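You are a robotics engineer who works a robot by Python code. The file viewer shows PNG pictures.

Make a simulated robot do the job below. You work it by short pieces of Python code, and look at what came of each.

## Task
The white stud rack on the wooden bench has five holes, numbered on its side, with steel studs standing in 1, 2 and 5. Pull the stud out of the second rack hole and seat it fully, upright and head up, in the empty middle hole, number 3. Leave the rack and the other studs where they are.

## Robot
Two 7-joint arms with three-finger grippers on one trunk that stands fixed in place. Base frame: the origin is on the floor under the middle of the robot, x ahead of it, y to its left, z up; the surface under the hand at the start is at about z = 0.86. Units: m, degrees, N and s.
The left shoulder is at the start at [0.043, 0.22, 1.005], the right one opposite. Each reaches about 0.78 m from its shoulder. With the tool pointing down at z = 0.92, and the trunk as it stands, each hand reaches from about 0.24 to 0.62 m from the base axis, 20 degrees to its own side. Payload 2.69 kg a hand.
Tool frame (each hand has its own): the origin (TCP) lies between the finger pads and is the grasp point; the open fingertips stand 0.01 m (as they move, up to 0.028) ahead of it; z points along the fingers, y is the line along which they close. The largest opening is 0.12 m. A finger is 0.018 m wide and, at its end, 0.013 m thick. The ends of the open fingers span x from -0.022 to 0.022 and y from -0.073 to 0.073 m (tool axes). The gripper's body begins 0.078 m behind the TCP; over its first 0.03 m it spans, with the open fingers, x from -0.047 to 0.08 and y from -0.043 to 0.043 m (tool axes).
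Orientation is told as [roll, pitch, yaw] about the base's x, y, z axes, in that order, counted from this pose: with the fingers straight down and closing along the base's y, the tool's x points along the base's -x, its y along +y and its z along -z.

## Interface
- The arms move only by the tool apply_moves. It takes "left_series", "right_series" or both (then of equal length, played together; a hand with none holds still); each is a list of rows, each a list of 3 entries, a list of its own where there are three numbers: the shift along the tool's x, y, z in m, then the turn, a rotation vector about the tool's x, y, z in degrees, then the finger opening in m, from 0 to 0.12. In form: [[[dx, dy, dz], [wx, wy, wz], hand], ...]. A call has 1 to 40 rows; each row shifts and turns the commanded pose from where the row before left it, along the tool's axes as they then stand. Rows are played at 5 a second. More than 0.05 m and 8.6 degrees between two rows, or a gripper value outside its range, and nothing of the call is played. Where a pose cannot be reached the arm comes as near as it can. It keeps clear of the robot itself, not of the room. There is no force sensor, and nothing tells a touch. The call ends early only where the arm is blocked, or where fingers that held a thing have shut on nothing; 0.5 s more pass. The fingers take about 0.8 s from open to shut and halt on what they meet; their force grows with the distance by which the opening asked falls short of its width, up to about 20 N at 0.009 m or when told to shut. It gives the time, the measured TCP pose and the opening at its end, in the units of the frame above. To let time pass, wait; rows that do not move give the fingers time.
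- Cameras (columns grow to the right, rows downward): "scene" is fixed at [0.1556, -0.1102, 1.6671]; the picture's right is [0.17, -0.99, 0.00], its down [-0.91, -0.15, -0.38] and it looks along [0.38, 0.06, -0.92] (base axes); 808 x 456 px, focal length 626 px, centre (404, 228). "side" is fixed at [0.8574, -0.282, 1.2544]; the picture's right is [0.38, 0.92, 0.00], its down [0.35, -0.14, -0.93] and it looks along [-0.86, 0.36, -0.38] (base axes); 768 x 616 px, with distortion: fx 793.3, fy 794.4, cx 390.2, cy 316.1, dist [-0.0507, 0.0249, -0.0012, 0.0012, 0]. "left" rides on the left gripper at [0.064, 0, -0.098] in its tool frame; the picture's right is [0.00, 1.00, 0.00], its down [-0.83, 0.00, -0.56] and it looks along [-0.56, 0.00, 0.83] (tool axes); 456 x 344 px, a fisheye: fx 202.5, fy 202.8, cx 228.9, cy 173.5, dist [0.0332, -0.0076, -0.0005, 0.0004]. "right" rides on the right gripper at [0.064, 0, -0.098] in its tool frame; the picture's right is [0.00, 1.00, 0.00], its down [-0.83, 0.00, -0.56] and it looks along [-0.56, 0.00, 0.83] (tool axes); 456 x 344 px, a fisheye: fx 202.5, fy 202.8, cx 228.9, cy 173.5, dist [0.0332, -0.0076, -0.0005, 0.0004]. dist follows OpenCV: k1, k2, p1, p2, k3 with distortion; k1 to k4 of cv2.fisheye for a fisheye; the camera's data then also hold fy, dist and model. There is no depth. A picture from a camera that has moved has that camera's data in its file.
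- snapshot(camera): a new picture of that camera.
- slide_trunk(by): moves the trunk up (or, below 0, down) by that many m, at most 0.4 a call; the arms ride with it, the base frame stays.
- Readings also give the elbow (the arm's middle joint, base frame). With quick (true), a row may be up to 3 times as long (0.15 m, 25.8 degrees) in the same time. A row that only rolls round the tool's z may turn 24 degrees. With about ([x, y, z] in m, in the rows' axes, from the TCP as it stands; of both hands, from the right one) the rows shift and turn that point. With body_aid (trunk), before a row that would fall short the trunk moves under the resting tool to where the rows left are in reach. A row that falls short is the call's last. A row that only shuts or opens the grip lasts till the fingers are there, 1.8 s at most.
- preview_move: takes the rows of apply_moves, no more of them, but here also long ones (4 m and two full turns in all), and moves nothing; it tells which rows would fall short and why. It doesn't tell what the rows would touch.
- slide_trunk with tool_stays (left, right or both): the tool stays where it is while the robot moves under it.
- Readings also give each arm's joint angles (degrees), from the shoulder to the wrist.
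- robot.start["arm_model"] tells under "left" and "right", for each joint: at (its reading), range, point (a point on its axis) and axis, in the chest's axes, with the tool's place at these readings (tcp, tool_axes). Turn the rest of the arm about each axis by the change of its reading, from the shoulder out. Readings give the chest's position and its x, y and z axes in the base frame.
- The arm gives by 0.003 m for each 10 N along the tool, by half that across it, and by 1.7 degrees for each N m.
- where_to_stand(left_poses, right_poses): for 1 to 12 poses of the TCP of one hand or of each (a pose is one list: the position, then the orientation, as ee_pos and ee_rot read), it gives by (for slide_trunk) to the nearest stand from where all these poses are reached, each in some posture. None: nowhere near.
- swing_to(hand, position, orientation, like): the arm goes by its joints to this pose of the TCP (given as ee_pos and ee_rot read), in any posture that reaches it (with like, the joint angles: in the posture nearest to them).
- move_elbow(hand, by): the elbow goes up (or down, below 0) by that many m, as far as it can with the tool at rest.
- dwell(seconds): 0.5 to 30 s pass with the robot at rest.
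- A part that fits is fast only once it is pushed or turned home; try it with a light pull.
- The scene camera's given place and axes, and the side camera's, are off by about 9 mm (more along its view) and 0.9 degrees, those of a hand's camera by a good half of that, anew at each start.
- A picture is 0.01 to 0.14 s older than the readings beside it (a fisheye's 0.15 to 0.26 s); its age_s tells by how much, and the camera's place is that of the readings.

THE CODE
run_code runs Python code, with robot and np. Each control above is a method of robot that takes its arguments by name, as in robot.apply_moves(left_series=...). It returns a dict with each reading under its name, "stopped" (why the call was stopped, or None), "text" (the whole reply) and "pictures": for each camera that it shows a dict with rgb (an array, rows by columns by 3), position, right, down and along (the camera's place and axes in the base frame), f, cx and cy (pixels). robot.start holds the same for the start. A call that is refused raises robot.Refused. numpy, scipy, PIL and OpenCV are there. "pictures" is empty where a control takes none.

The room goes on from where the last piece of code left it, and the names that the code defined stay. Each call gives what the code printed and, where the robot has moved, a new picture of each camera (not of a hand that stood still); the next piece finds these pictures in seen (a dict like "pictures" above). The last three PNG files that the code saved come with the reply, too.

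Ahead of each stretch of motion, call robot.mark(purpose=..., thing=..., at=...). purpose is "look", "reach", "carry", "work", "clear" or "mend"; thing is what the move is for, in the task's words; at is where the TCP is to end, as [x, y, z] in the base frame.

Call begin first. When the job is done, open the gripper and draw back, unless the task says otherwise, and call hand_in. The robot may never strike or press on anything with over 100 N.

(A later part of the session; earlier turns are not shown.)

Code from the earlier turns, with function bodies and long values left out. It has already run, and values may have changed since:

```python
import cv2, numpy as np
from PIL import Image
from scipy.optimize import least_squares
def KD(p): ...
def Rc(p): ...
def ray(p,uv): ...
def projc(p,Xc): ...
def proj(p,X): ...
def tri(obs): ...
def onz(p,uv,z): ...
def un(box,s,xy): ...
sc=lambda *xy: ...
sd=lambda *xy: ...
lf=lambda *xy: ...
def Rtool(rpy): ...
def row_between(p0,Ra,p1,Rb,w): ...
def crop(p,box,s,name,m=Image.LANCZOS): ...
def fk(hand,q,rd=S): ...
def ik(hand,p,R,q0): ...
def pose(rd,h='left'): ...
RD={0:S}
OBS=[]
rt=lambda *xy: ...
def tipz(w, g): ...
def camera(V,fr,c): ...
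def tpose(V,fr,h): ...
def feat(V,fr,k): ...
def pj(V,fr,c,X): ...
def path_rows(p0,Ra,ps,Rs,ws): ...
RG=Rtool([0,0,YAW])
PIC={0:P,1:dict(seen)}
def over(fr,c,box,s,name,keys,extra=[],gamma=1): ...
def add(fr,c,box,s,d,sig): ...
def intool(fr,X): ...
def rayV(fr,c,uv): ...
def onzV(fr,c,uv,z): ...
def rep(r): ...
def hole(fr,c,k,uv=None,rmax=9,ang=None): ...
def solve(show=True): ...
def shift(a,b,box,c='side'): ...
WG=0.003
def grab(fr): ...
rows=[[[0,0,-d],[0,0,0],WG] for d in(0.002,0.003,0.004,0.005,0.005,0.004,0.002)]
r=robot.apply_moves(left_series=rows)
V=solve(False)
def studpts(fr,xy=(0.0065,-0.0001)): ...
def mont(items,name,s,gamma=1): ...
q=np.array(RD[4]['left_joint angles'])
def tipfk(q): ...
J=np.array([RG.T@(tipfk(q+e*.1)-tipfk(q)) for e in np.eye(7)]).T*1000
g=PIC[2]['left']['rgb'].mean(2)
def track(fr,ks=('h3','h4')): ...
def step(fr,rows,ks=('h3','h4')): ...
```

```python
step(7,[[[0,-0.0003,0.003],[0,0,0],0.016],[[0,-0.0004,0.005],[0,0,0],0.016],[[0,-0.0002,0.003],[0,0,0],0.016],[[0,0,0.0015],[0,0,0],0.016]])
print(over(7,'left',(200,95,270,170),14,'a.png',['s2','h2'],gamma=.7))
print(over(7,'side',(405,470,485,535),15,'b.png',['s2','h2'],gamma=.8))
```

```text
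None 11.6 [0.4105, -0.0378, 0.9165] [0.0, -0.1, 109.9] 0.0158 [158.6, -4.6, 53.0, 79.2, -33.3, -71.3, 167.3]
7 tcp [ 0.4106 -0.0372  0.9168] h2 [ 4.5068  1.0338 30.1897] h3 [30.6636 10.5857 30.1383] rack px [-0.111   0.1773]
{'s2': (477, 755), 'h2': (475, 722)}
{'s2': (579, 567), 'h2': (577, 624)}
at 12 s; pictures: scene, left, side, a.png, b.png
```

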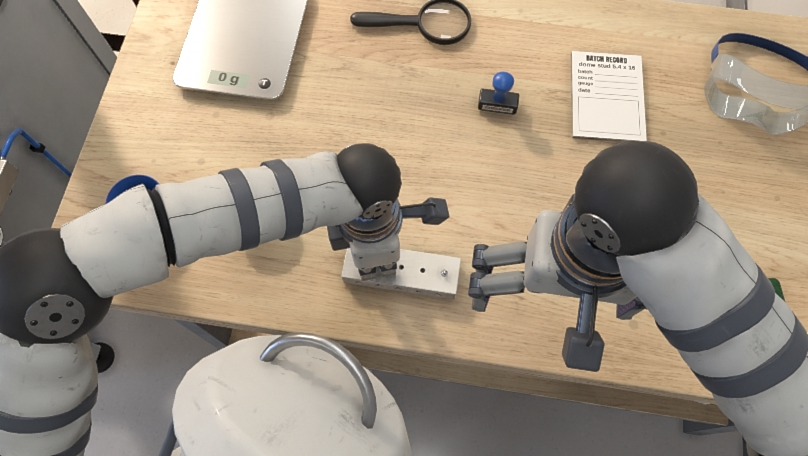

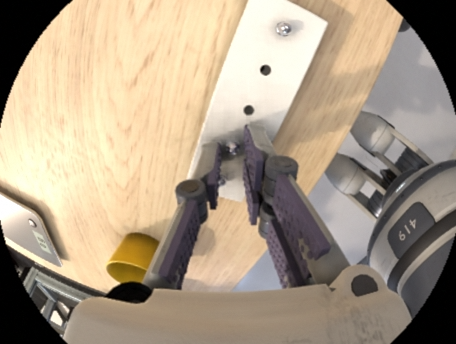

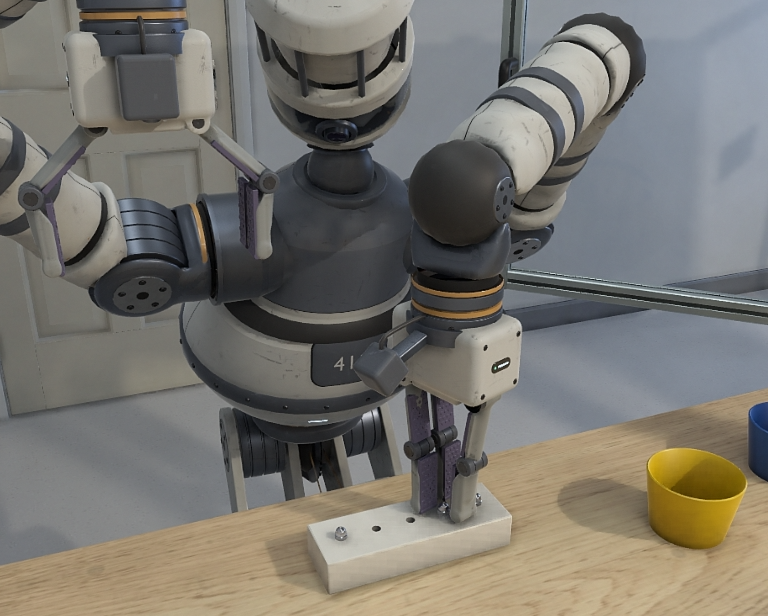

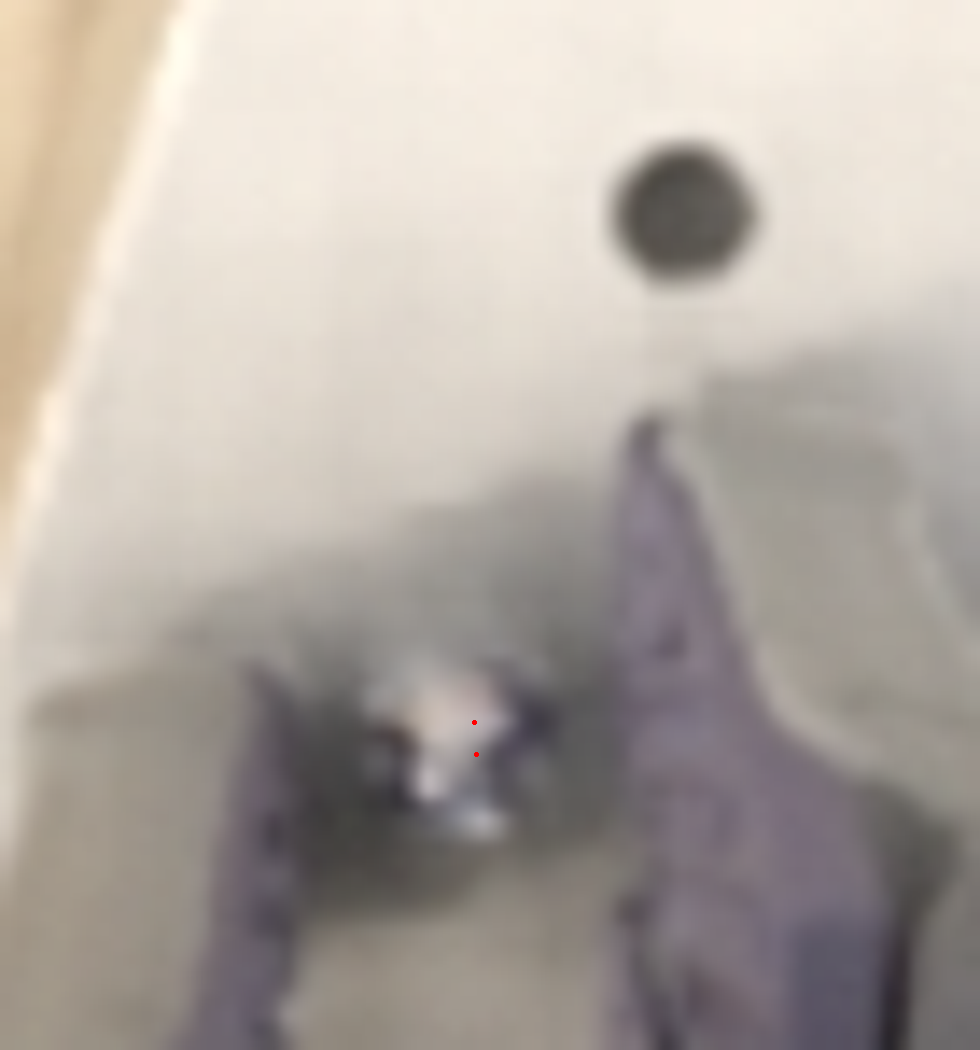

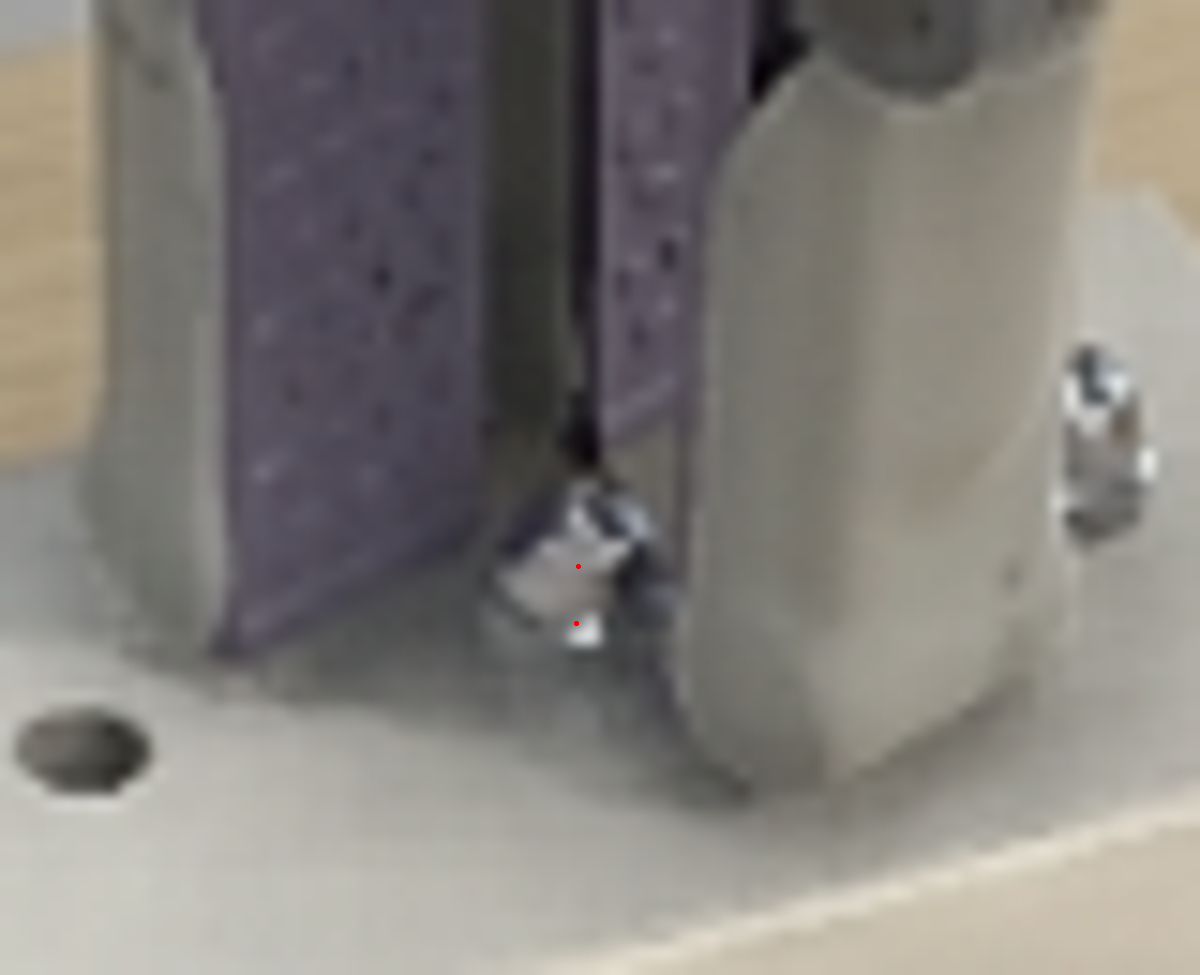

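```python
step(8,[[[-0.0012,0.0004,0.0003],[0,0,0],0.0125],[[-0.0003,0.0001,0.0006],[0,0,0],0.0125]])
print(over(8,'left',(200,95,270,170),14,'a.png',['s2','h2'],gamma=.7))
print(over(8,'side',(405,470,485,535),15,'b.png',['s2','h2'],gamma=.8))
```

```text
None 12.6 [0.41, -0.0365, 0.9156] [0.0, -0.1, 110.0] 0.0127 [158.6, -4.4, 52.9, 79.7, -33.3, -71.0, 167.4]
8 tcp [ 0.4096 -0.0364  0.9156] h2 [ 5.62    0.383  28.9817] h3 [31.7619  9.9757 28.9317] rack px [0.0234 0.3054]
{'s2': (464, 745), 'h2': (462, 713)}
{'s2': (579, 567), 'h2': (577, 624)}
at 13 s; pictures: scene, side, a.png, b.png
```

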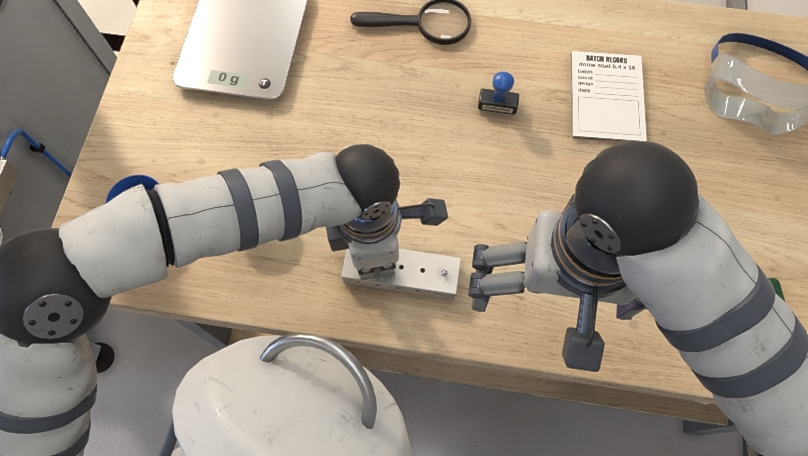

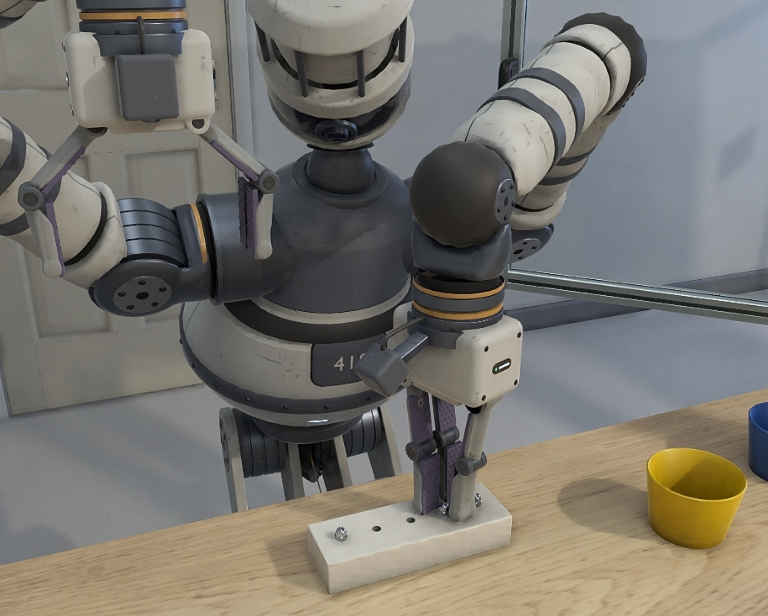

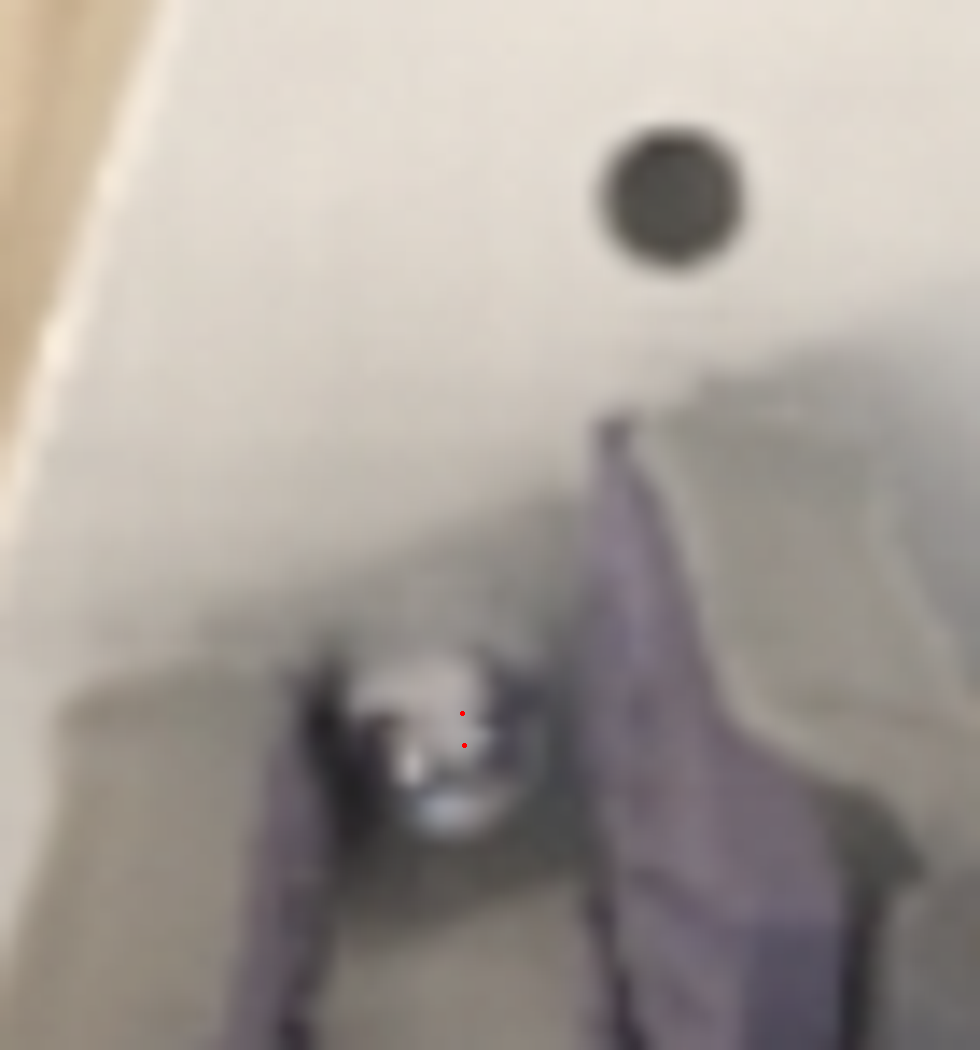

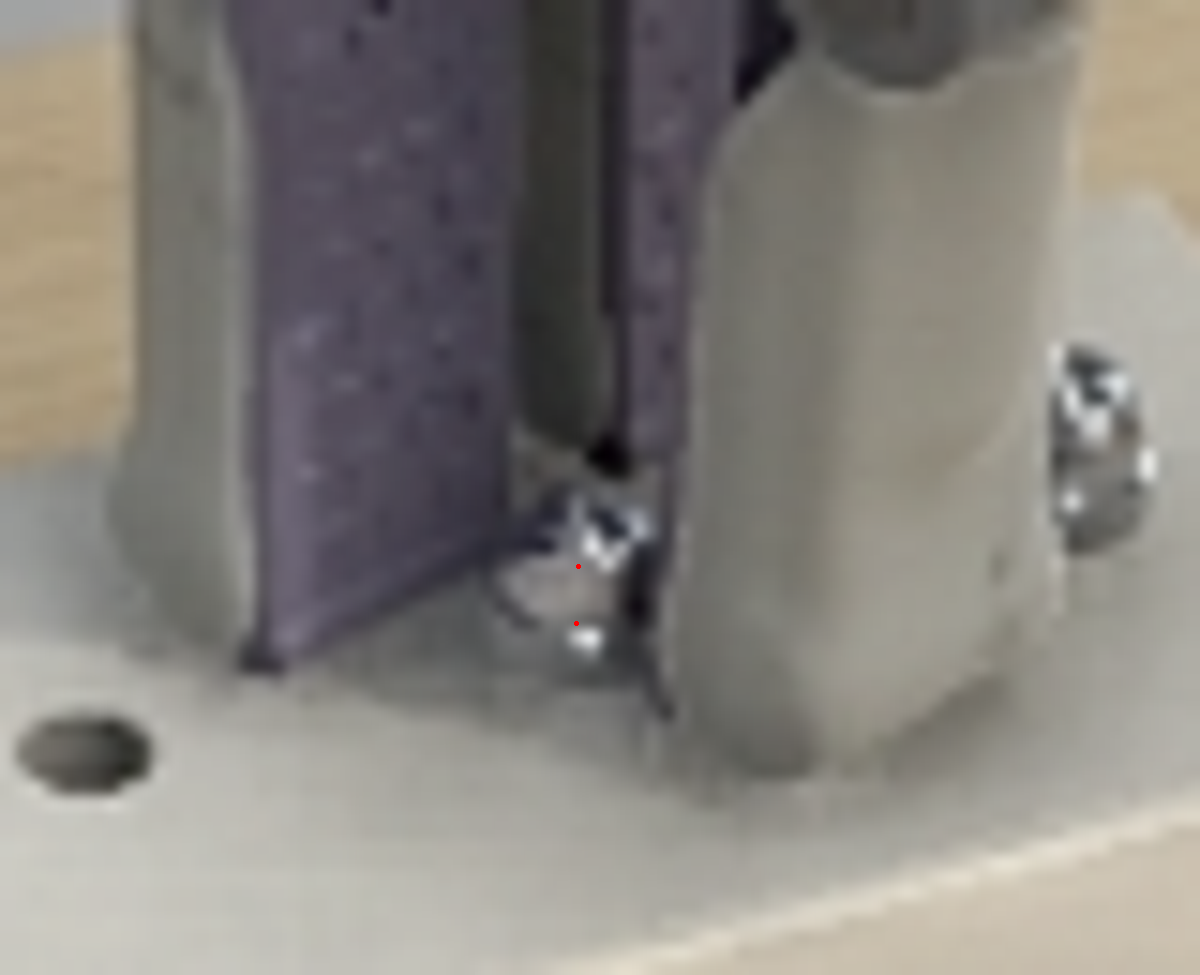

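```python
WG=0.005
step(9,[[[0,0,0.0008],[0,0,0],WG],[[0,0,0.0006],[0,0,0],WG],[[0,0,0],[0,0,0],WG]])
mont([(4,'left',(212,115,256,170)),(9,'left',(212,115,256,170))],'a.png',16,.7)
mont([(4,'side',(415,485,465,528)),(9,'side',(415,485,465,528))],'b.png',16,.7)
```

```text
None 13.8 [0.41, -0.0365, 0.9152] [0.0, -0.1, 110.0] 0.0091 [158.7, -4.4, 52.8, 79.8, -33.3, -70.9, 167.4]
9 tcp [ 0.4096 -0.0363  0.9151] h2 [ 5.6724  0.381  28.482 ] h3 [31.8116  9.9808 28.4299] rack px [0.0417 0.3072]
at 14 s; pictures: scene, left, side, a.png, b.png
```

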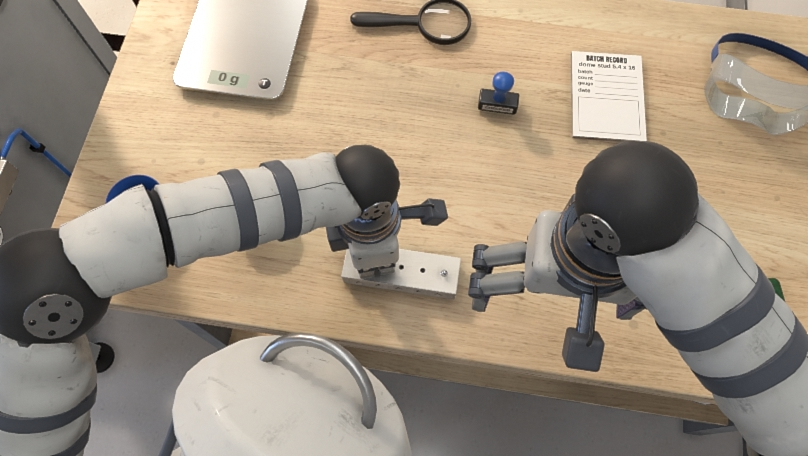

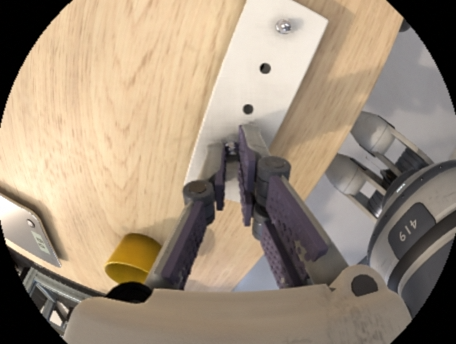

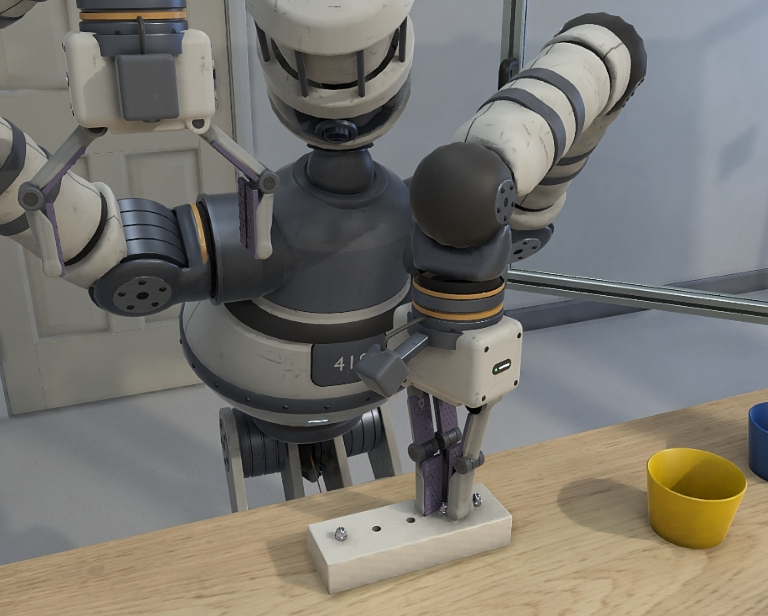

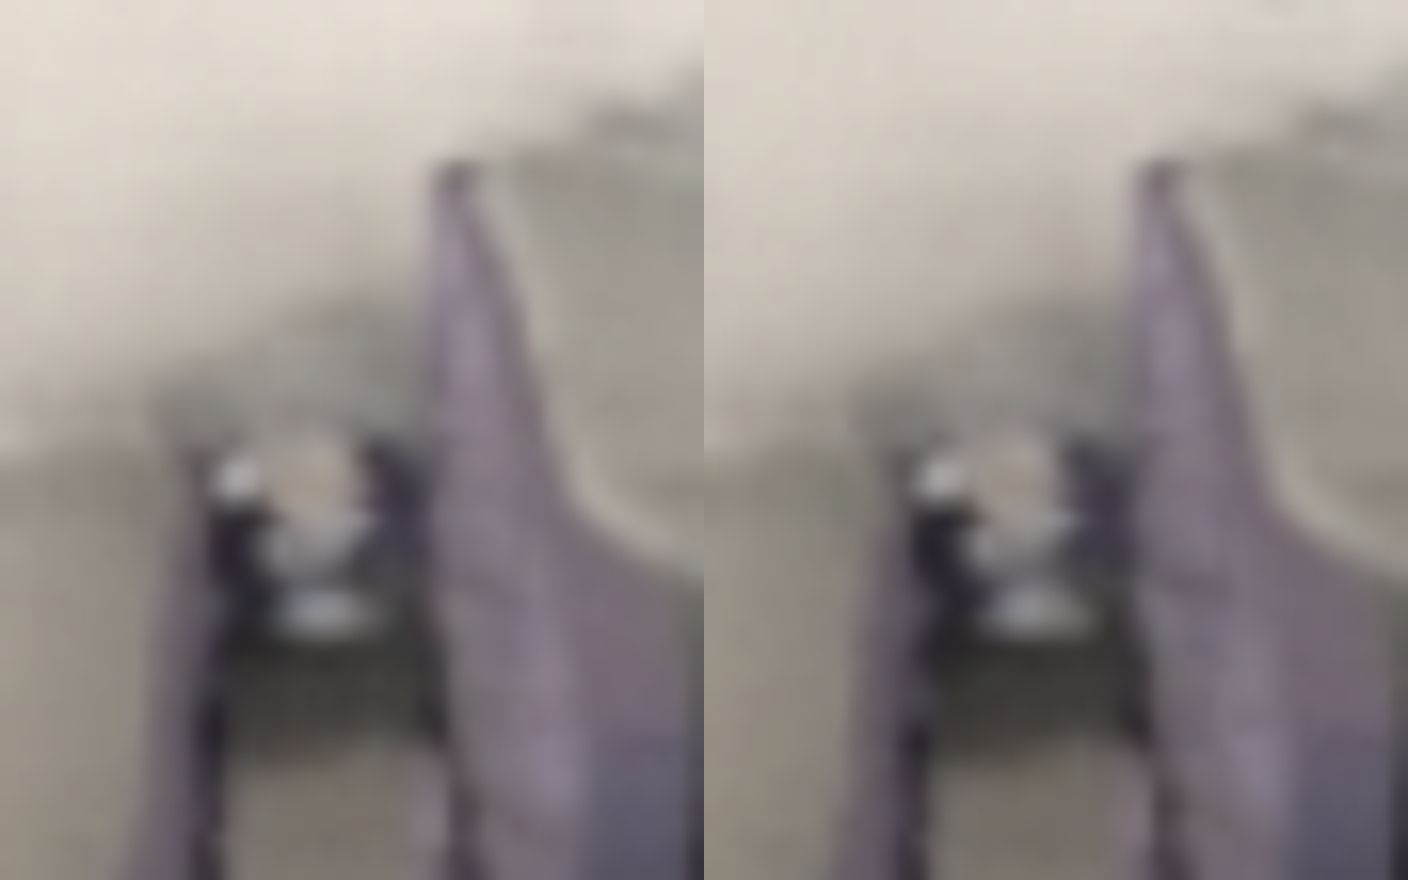

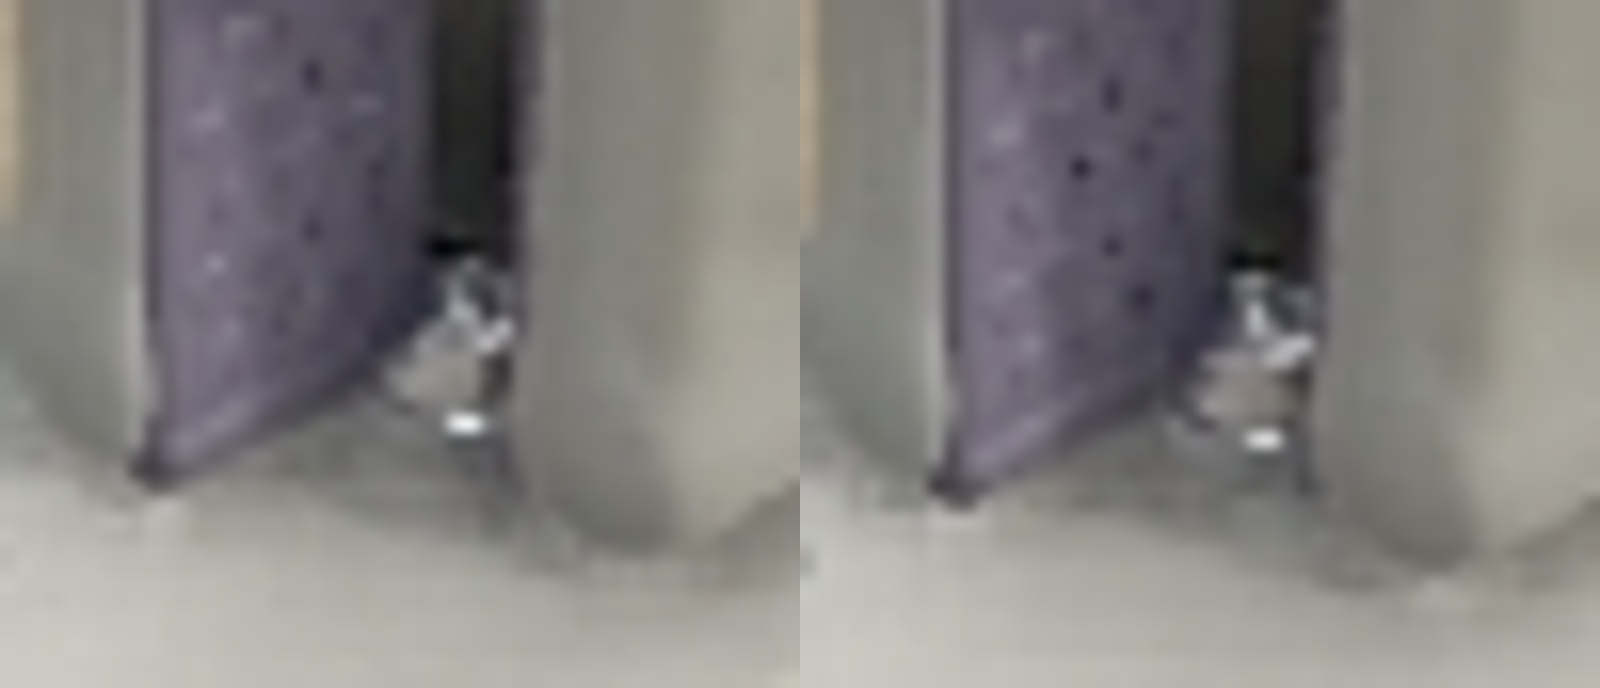

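```python
robot.mark(purpose='work',thing='pull the stud out of the second rack hole',at=[0.4095,-0.036,0.936])
step(10,[[[-0.0001,0.0001,-0.0013],[0,0,0],WG],[[-0.0002,0.0002,-0.0015],[0,0,0],WG],[[-0.0002,0.0002,-0.0015],[0,0,0],WG]])
def cmp(a,b,sb=(415,475,465,528)):
    mont([(a,'left',(212,115,256,170)),(b,'left',(212,115,256,170))],'a.png',16,.7)
    mont([(a,'side',sb),(b,'side',sb)],'b.png',16,.7)
cmp(9,10)
```

```text
None 14.8 [0.4105, -0.0358, 0.917] [0.0, -0.1, 110.0] 0.0091 [158.9, -4.4, 52.9, 79.6, -33.1, -71.2, 167.2]
10 tcp [ 0.4095 -0.0363  0.9171] h2 [ 5.7205  0.2939 30.5028] h3 [31.8614  9.8895 30.4548] rack px [-0.0299  0.2294]
at 15 s; pictures: scene, side, a.png, b.png
```

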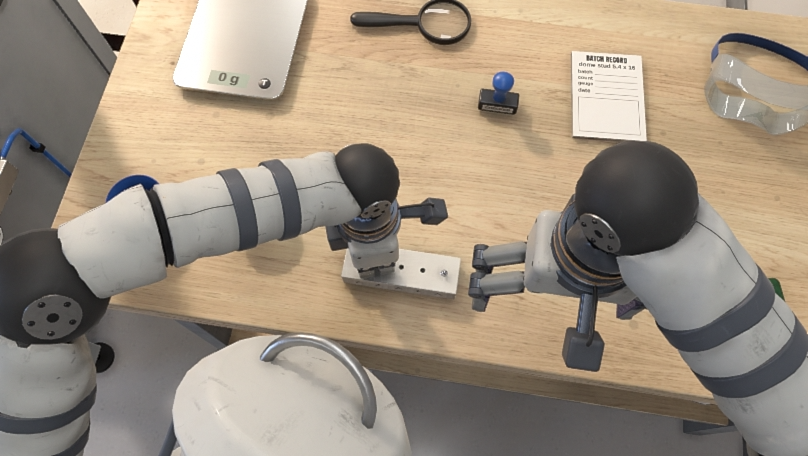

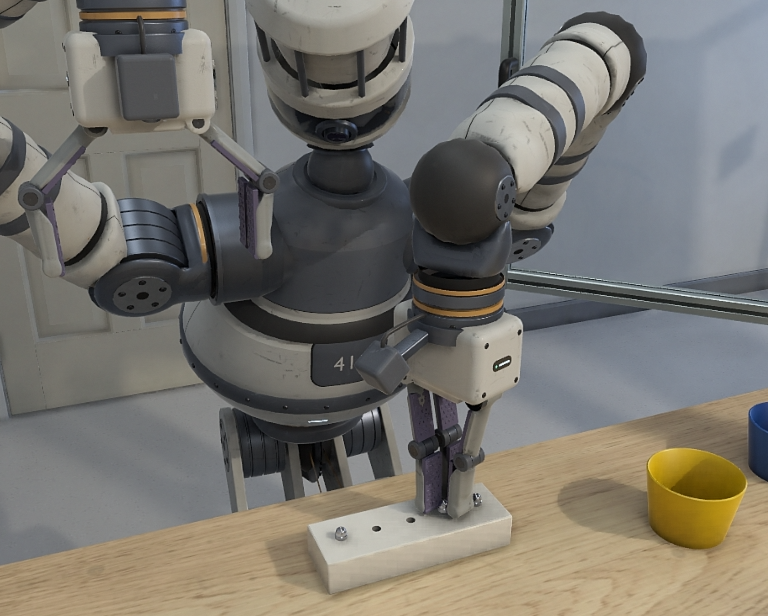

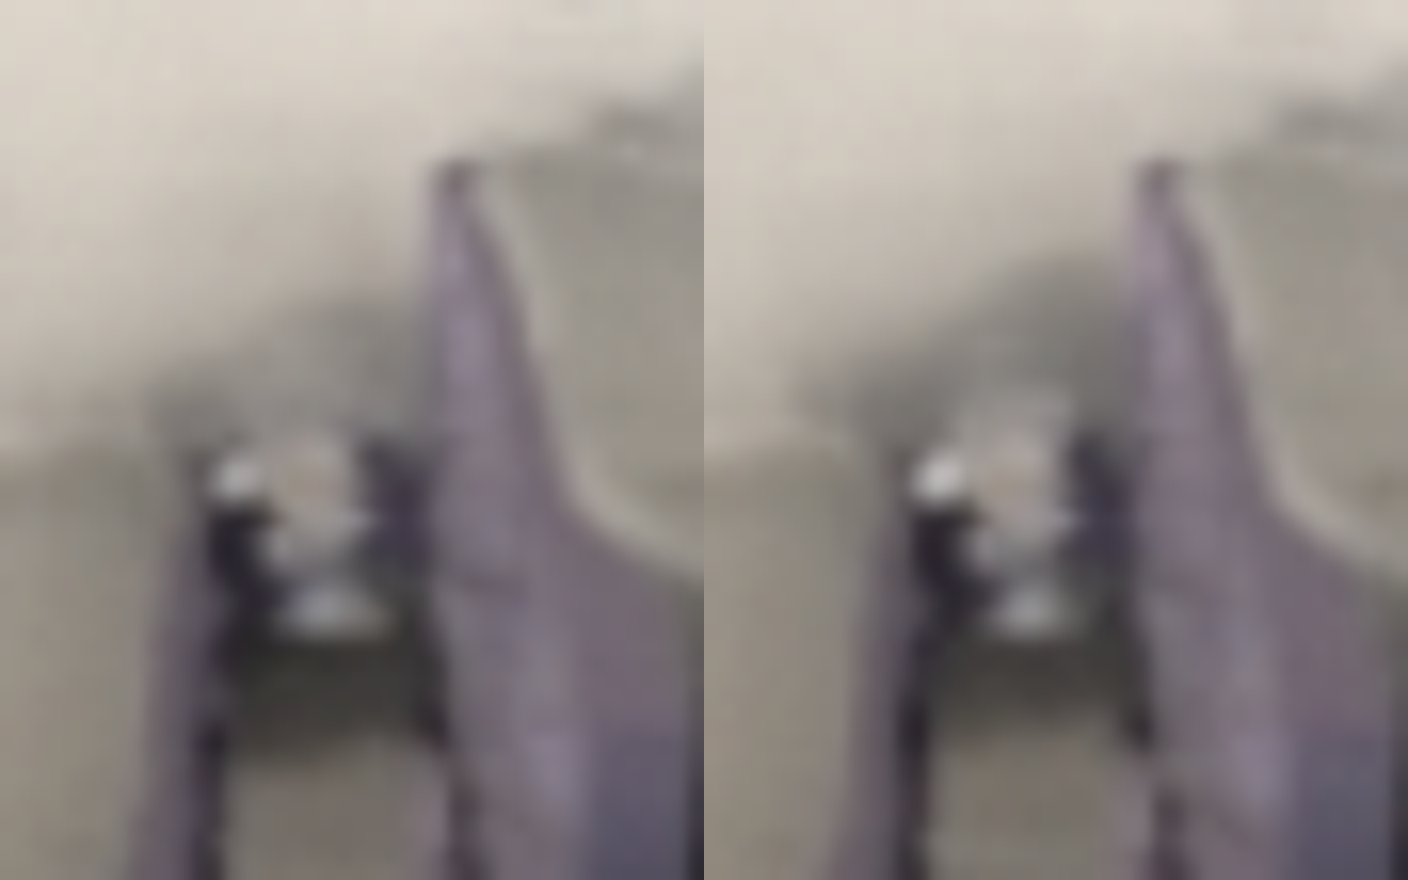

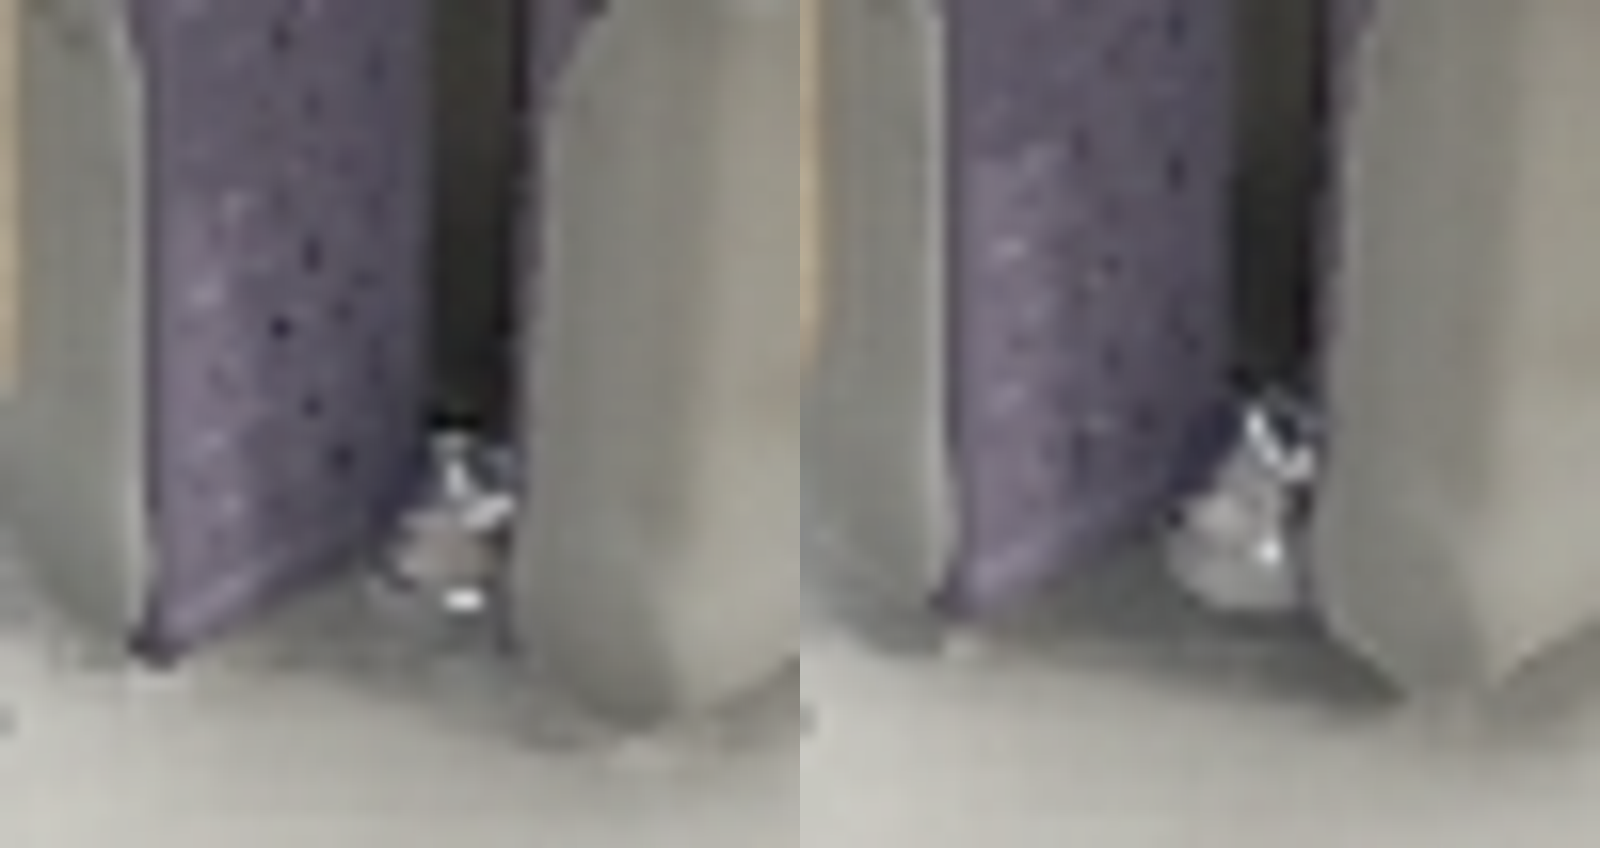

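```python
SX=np.array([0.0062,0.0000]);fr=10
for i in range(2):
    e=intool(fr,feat(V,fr,'h2'))[:2]-SX;e=np.clip(e,-.0008,.0008)
    fr+=1
    step(fr,[[[float(e[0]*.7),float(e[1]*.7),-0.0017],[0,0,0],WG],[[float(e[0]*.3),float(e[1]*.3),-0.0018],[0,0,0],WG]])
    if RD[fr]['left_gripper_width']<0.0087 or RD[fr]['stopped']: break
cmp(fr-1,fr)
```

```text
None 15.7 [0.4084, -0.0371, 0.9214] [0.0, -0.1, 110.0] 0.0091 [159.3, -4.4, 53.1, 79.3, -32.7, -71.8, 167.2]
11 tcp [ 0.4083 -0.0367  0.9213] h2 [ 5.7902 -0.9453 34.6232] h3 [31.9306  8.6515 34.5711] rack px [-0.5856  0.375 ]
None 16.3 [0.4091, -0.0355, 0.9228] [0.0, -0.1, 110.0] 0.0091 [159.4, -4.2, 53.0, 79.1, -32.7, -72.1, 166.9]
12 tcp [ 0.409  -0.0354  0.9228] h2 [ 6.7176  0.2075 36.1762] h3 [32.8603  9.7979 36.1273] rack px [-0.5819  0.3751]
at 16 s; pictures: scene, left, side, a.png, b.png
```

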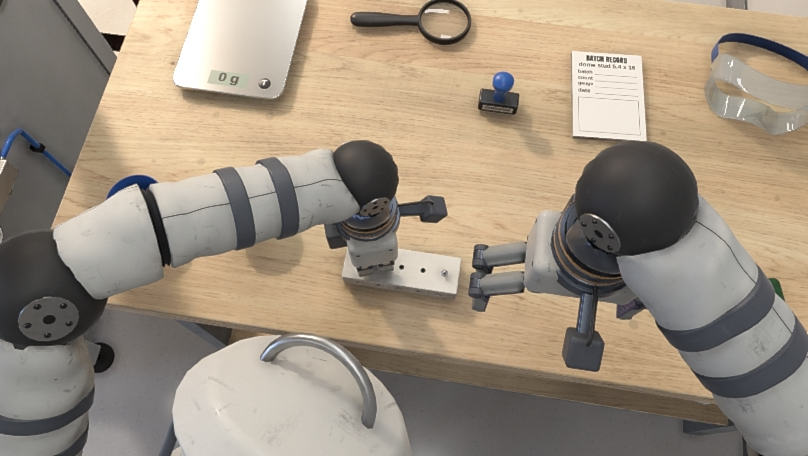

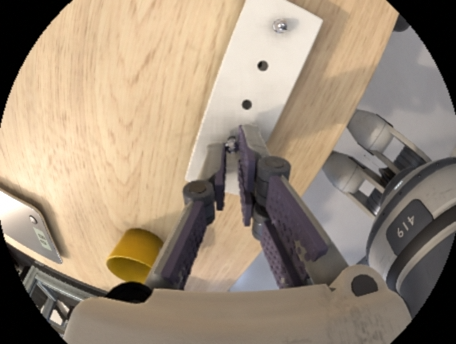

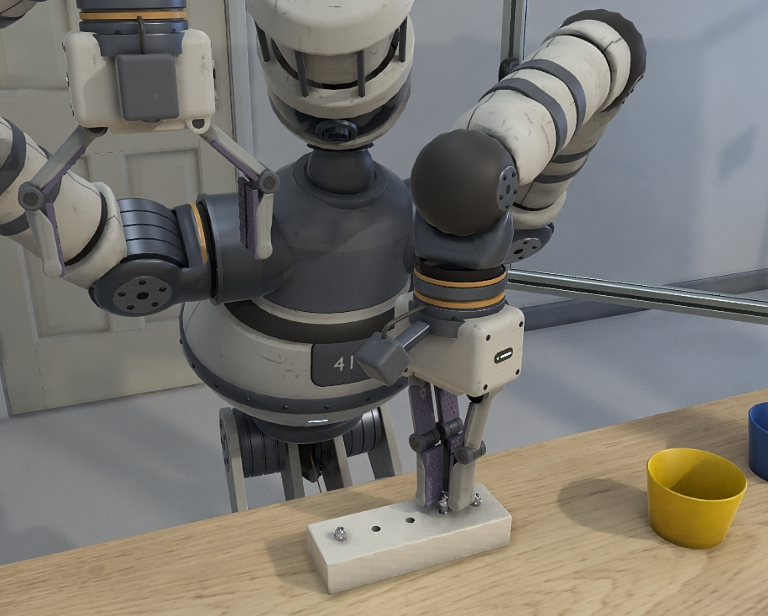

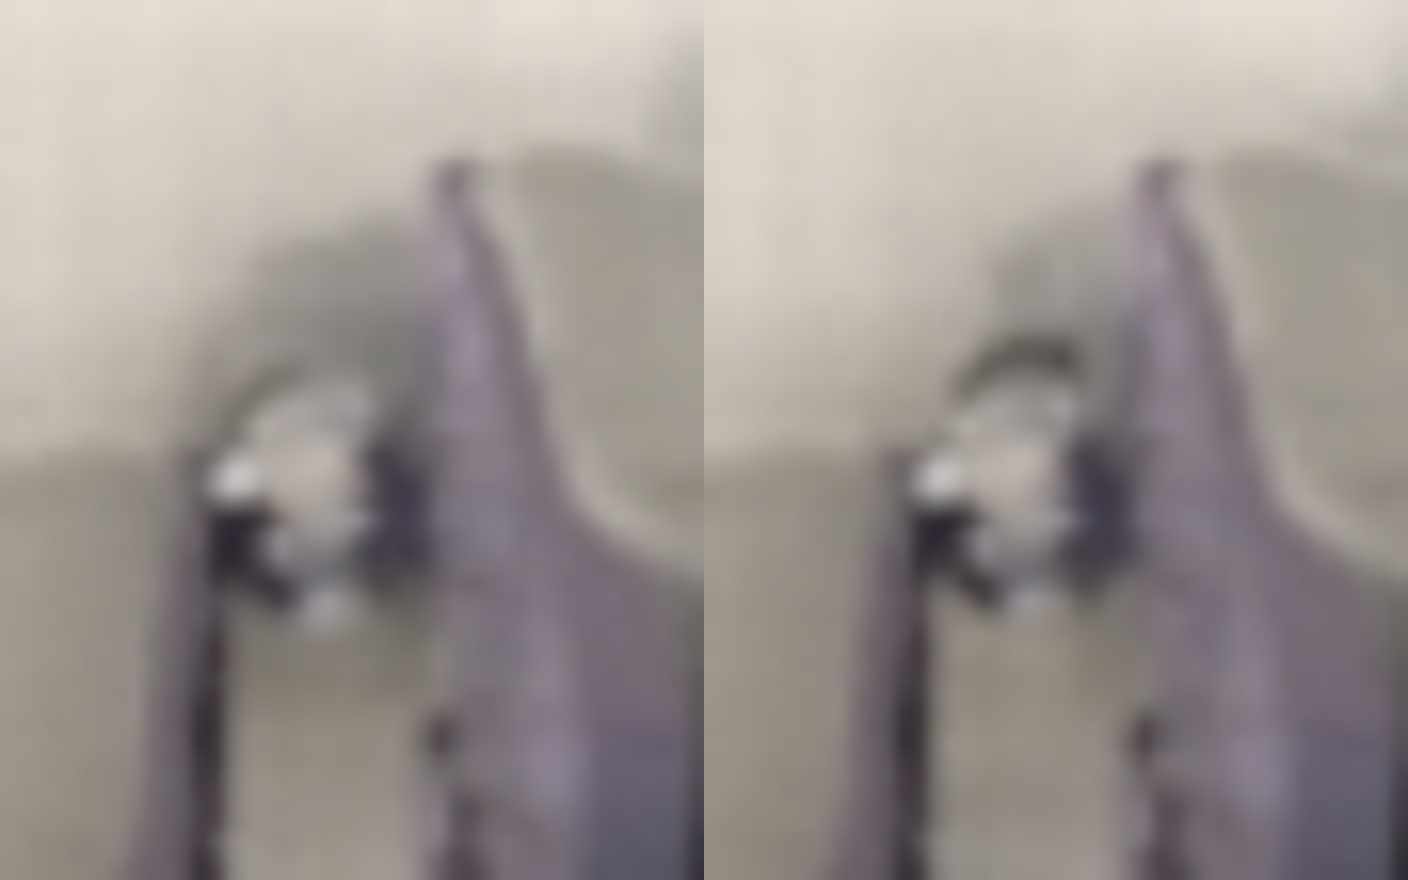

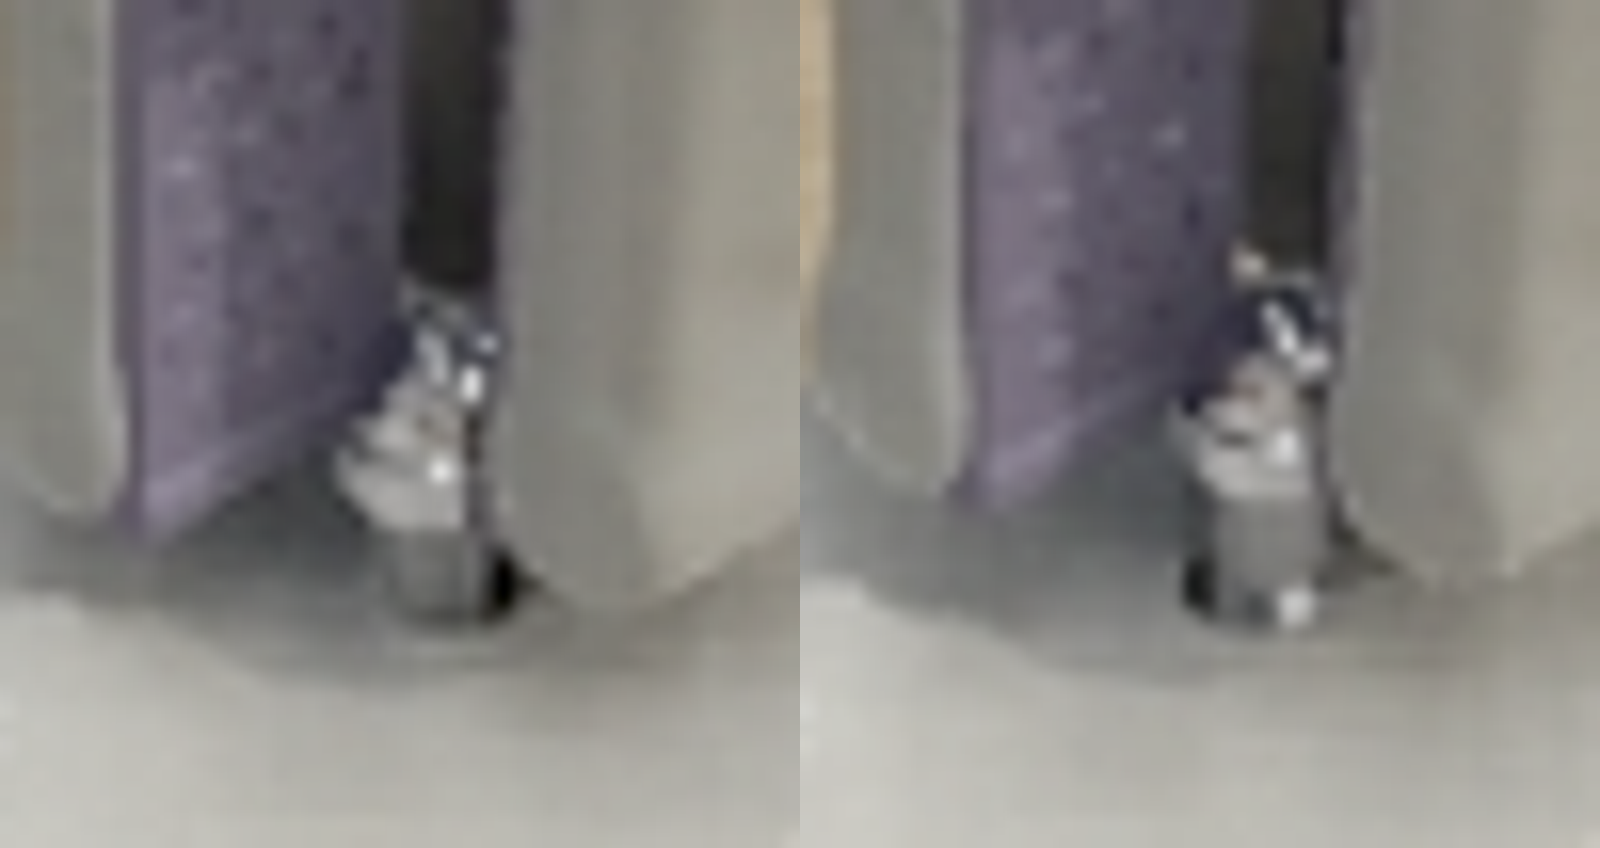

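```python
SX=np.array([0.00615,-0.00025])
for i in range(2):
    e=intool(fr,feat(V,fr,'h2'))[:2]-SX;e=np.clip(.6*e,-.0006,.0006)
    fr+=1
    step(fr,[[[float(e[0]*.7),float(e[1]*.7),-0.0017],[0,0,0],WG],[[float(e[0]*.3),float(e[1]*.3),-0.0018],[0,0,0],WG]])
    if RD[fr]['left_gripper_width']<0.0087 or RD[fr]['stopped']: break
cmp(fr-1,fr,(415,470,465,523))
```

```text
None 17.0 [0.4102, -0.0358, 0.9275] [0.0, -0.1, 110.0] 0.0091 [159.7, -4.1, 53.2, 78.8, -32.4, -72.5, 166.8]
13 tcp [ 0.4086 -0.0351  0.9271] h2 [ 7.2119 -0.0797 40.4474] h3 [33.3574  9.5032 40.3936] rack px [-0.5405  0.3647]
None 17.7 [0.4103, -0.0361, 0.9306] [0.0, -0.1, 110.0] 0.0091 [159.9, -4.3, 53.3, 78.2, -32.2, -73.2, 166.5]
14 tcp [ 0.4095 -0.0361  0.9299] h2 [ 5.9696  0.3886 43.2991] h3 [32.1106  9.9837 43.2463] rack px [-0.5456  0.3707]
at 18 s; pictures: scene, left, side, a.png, b.png
```

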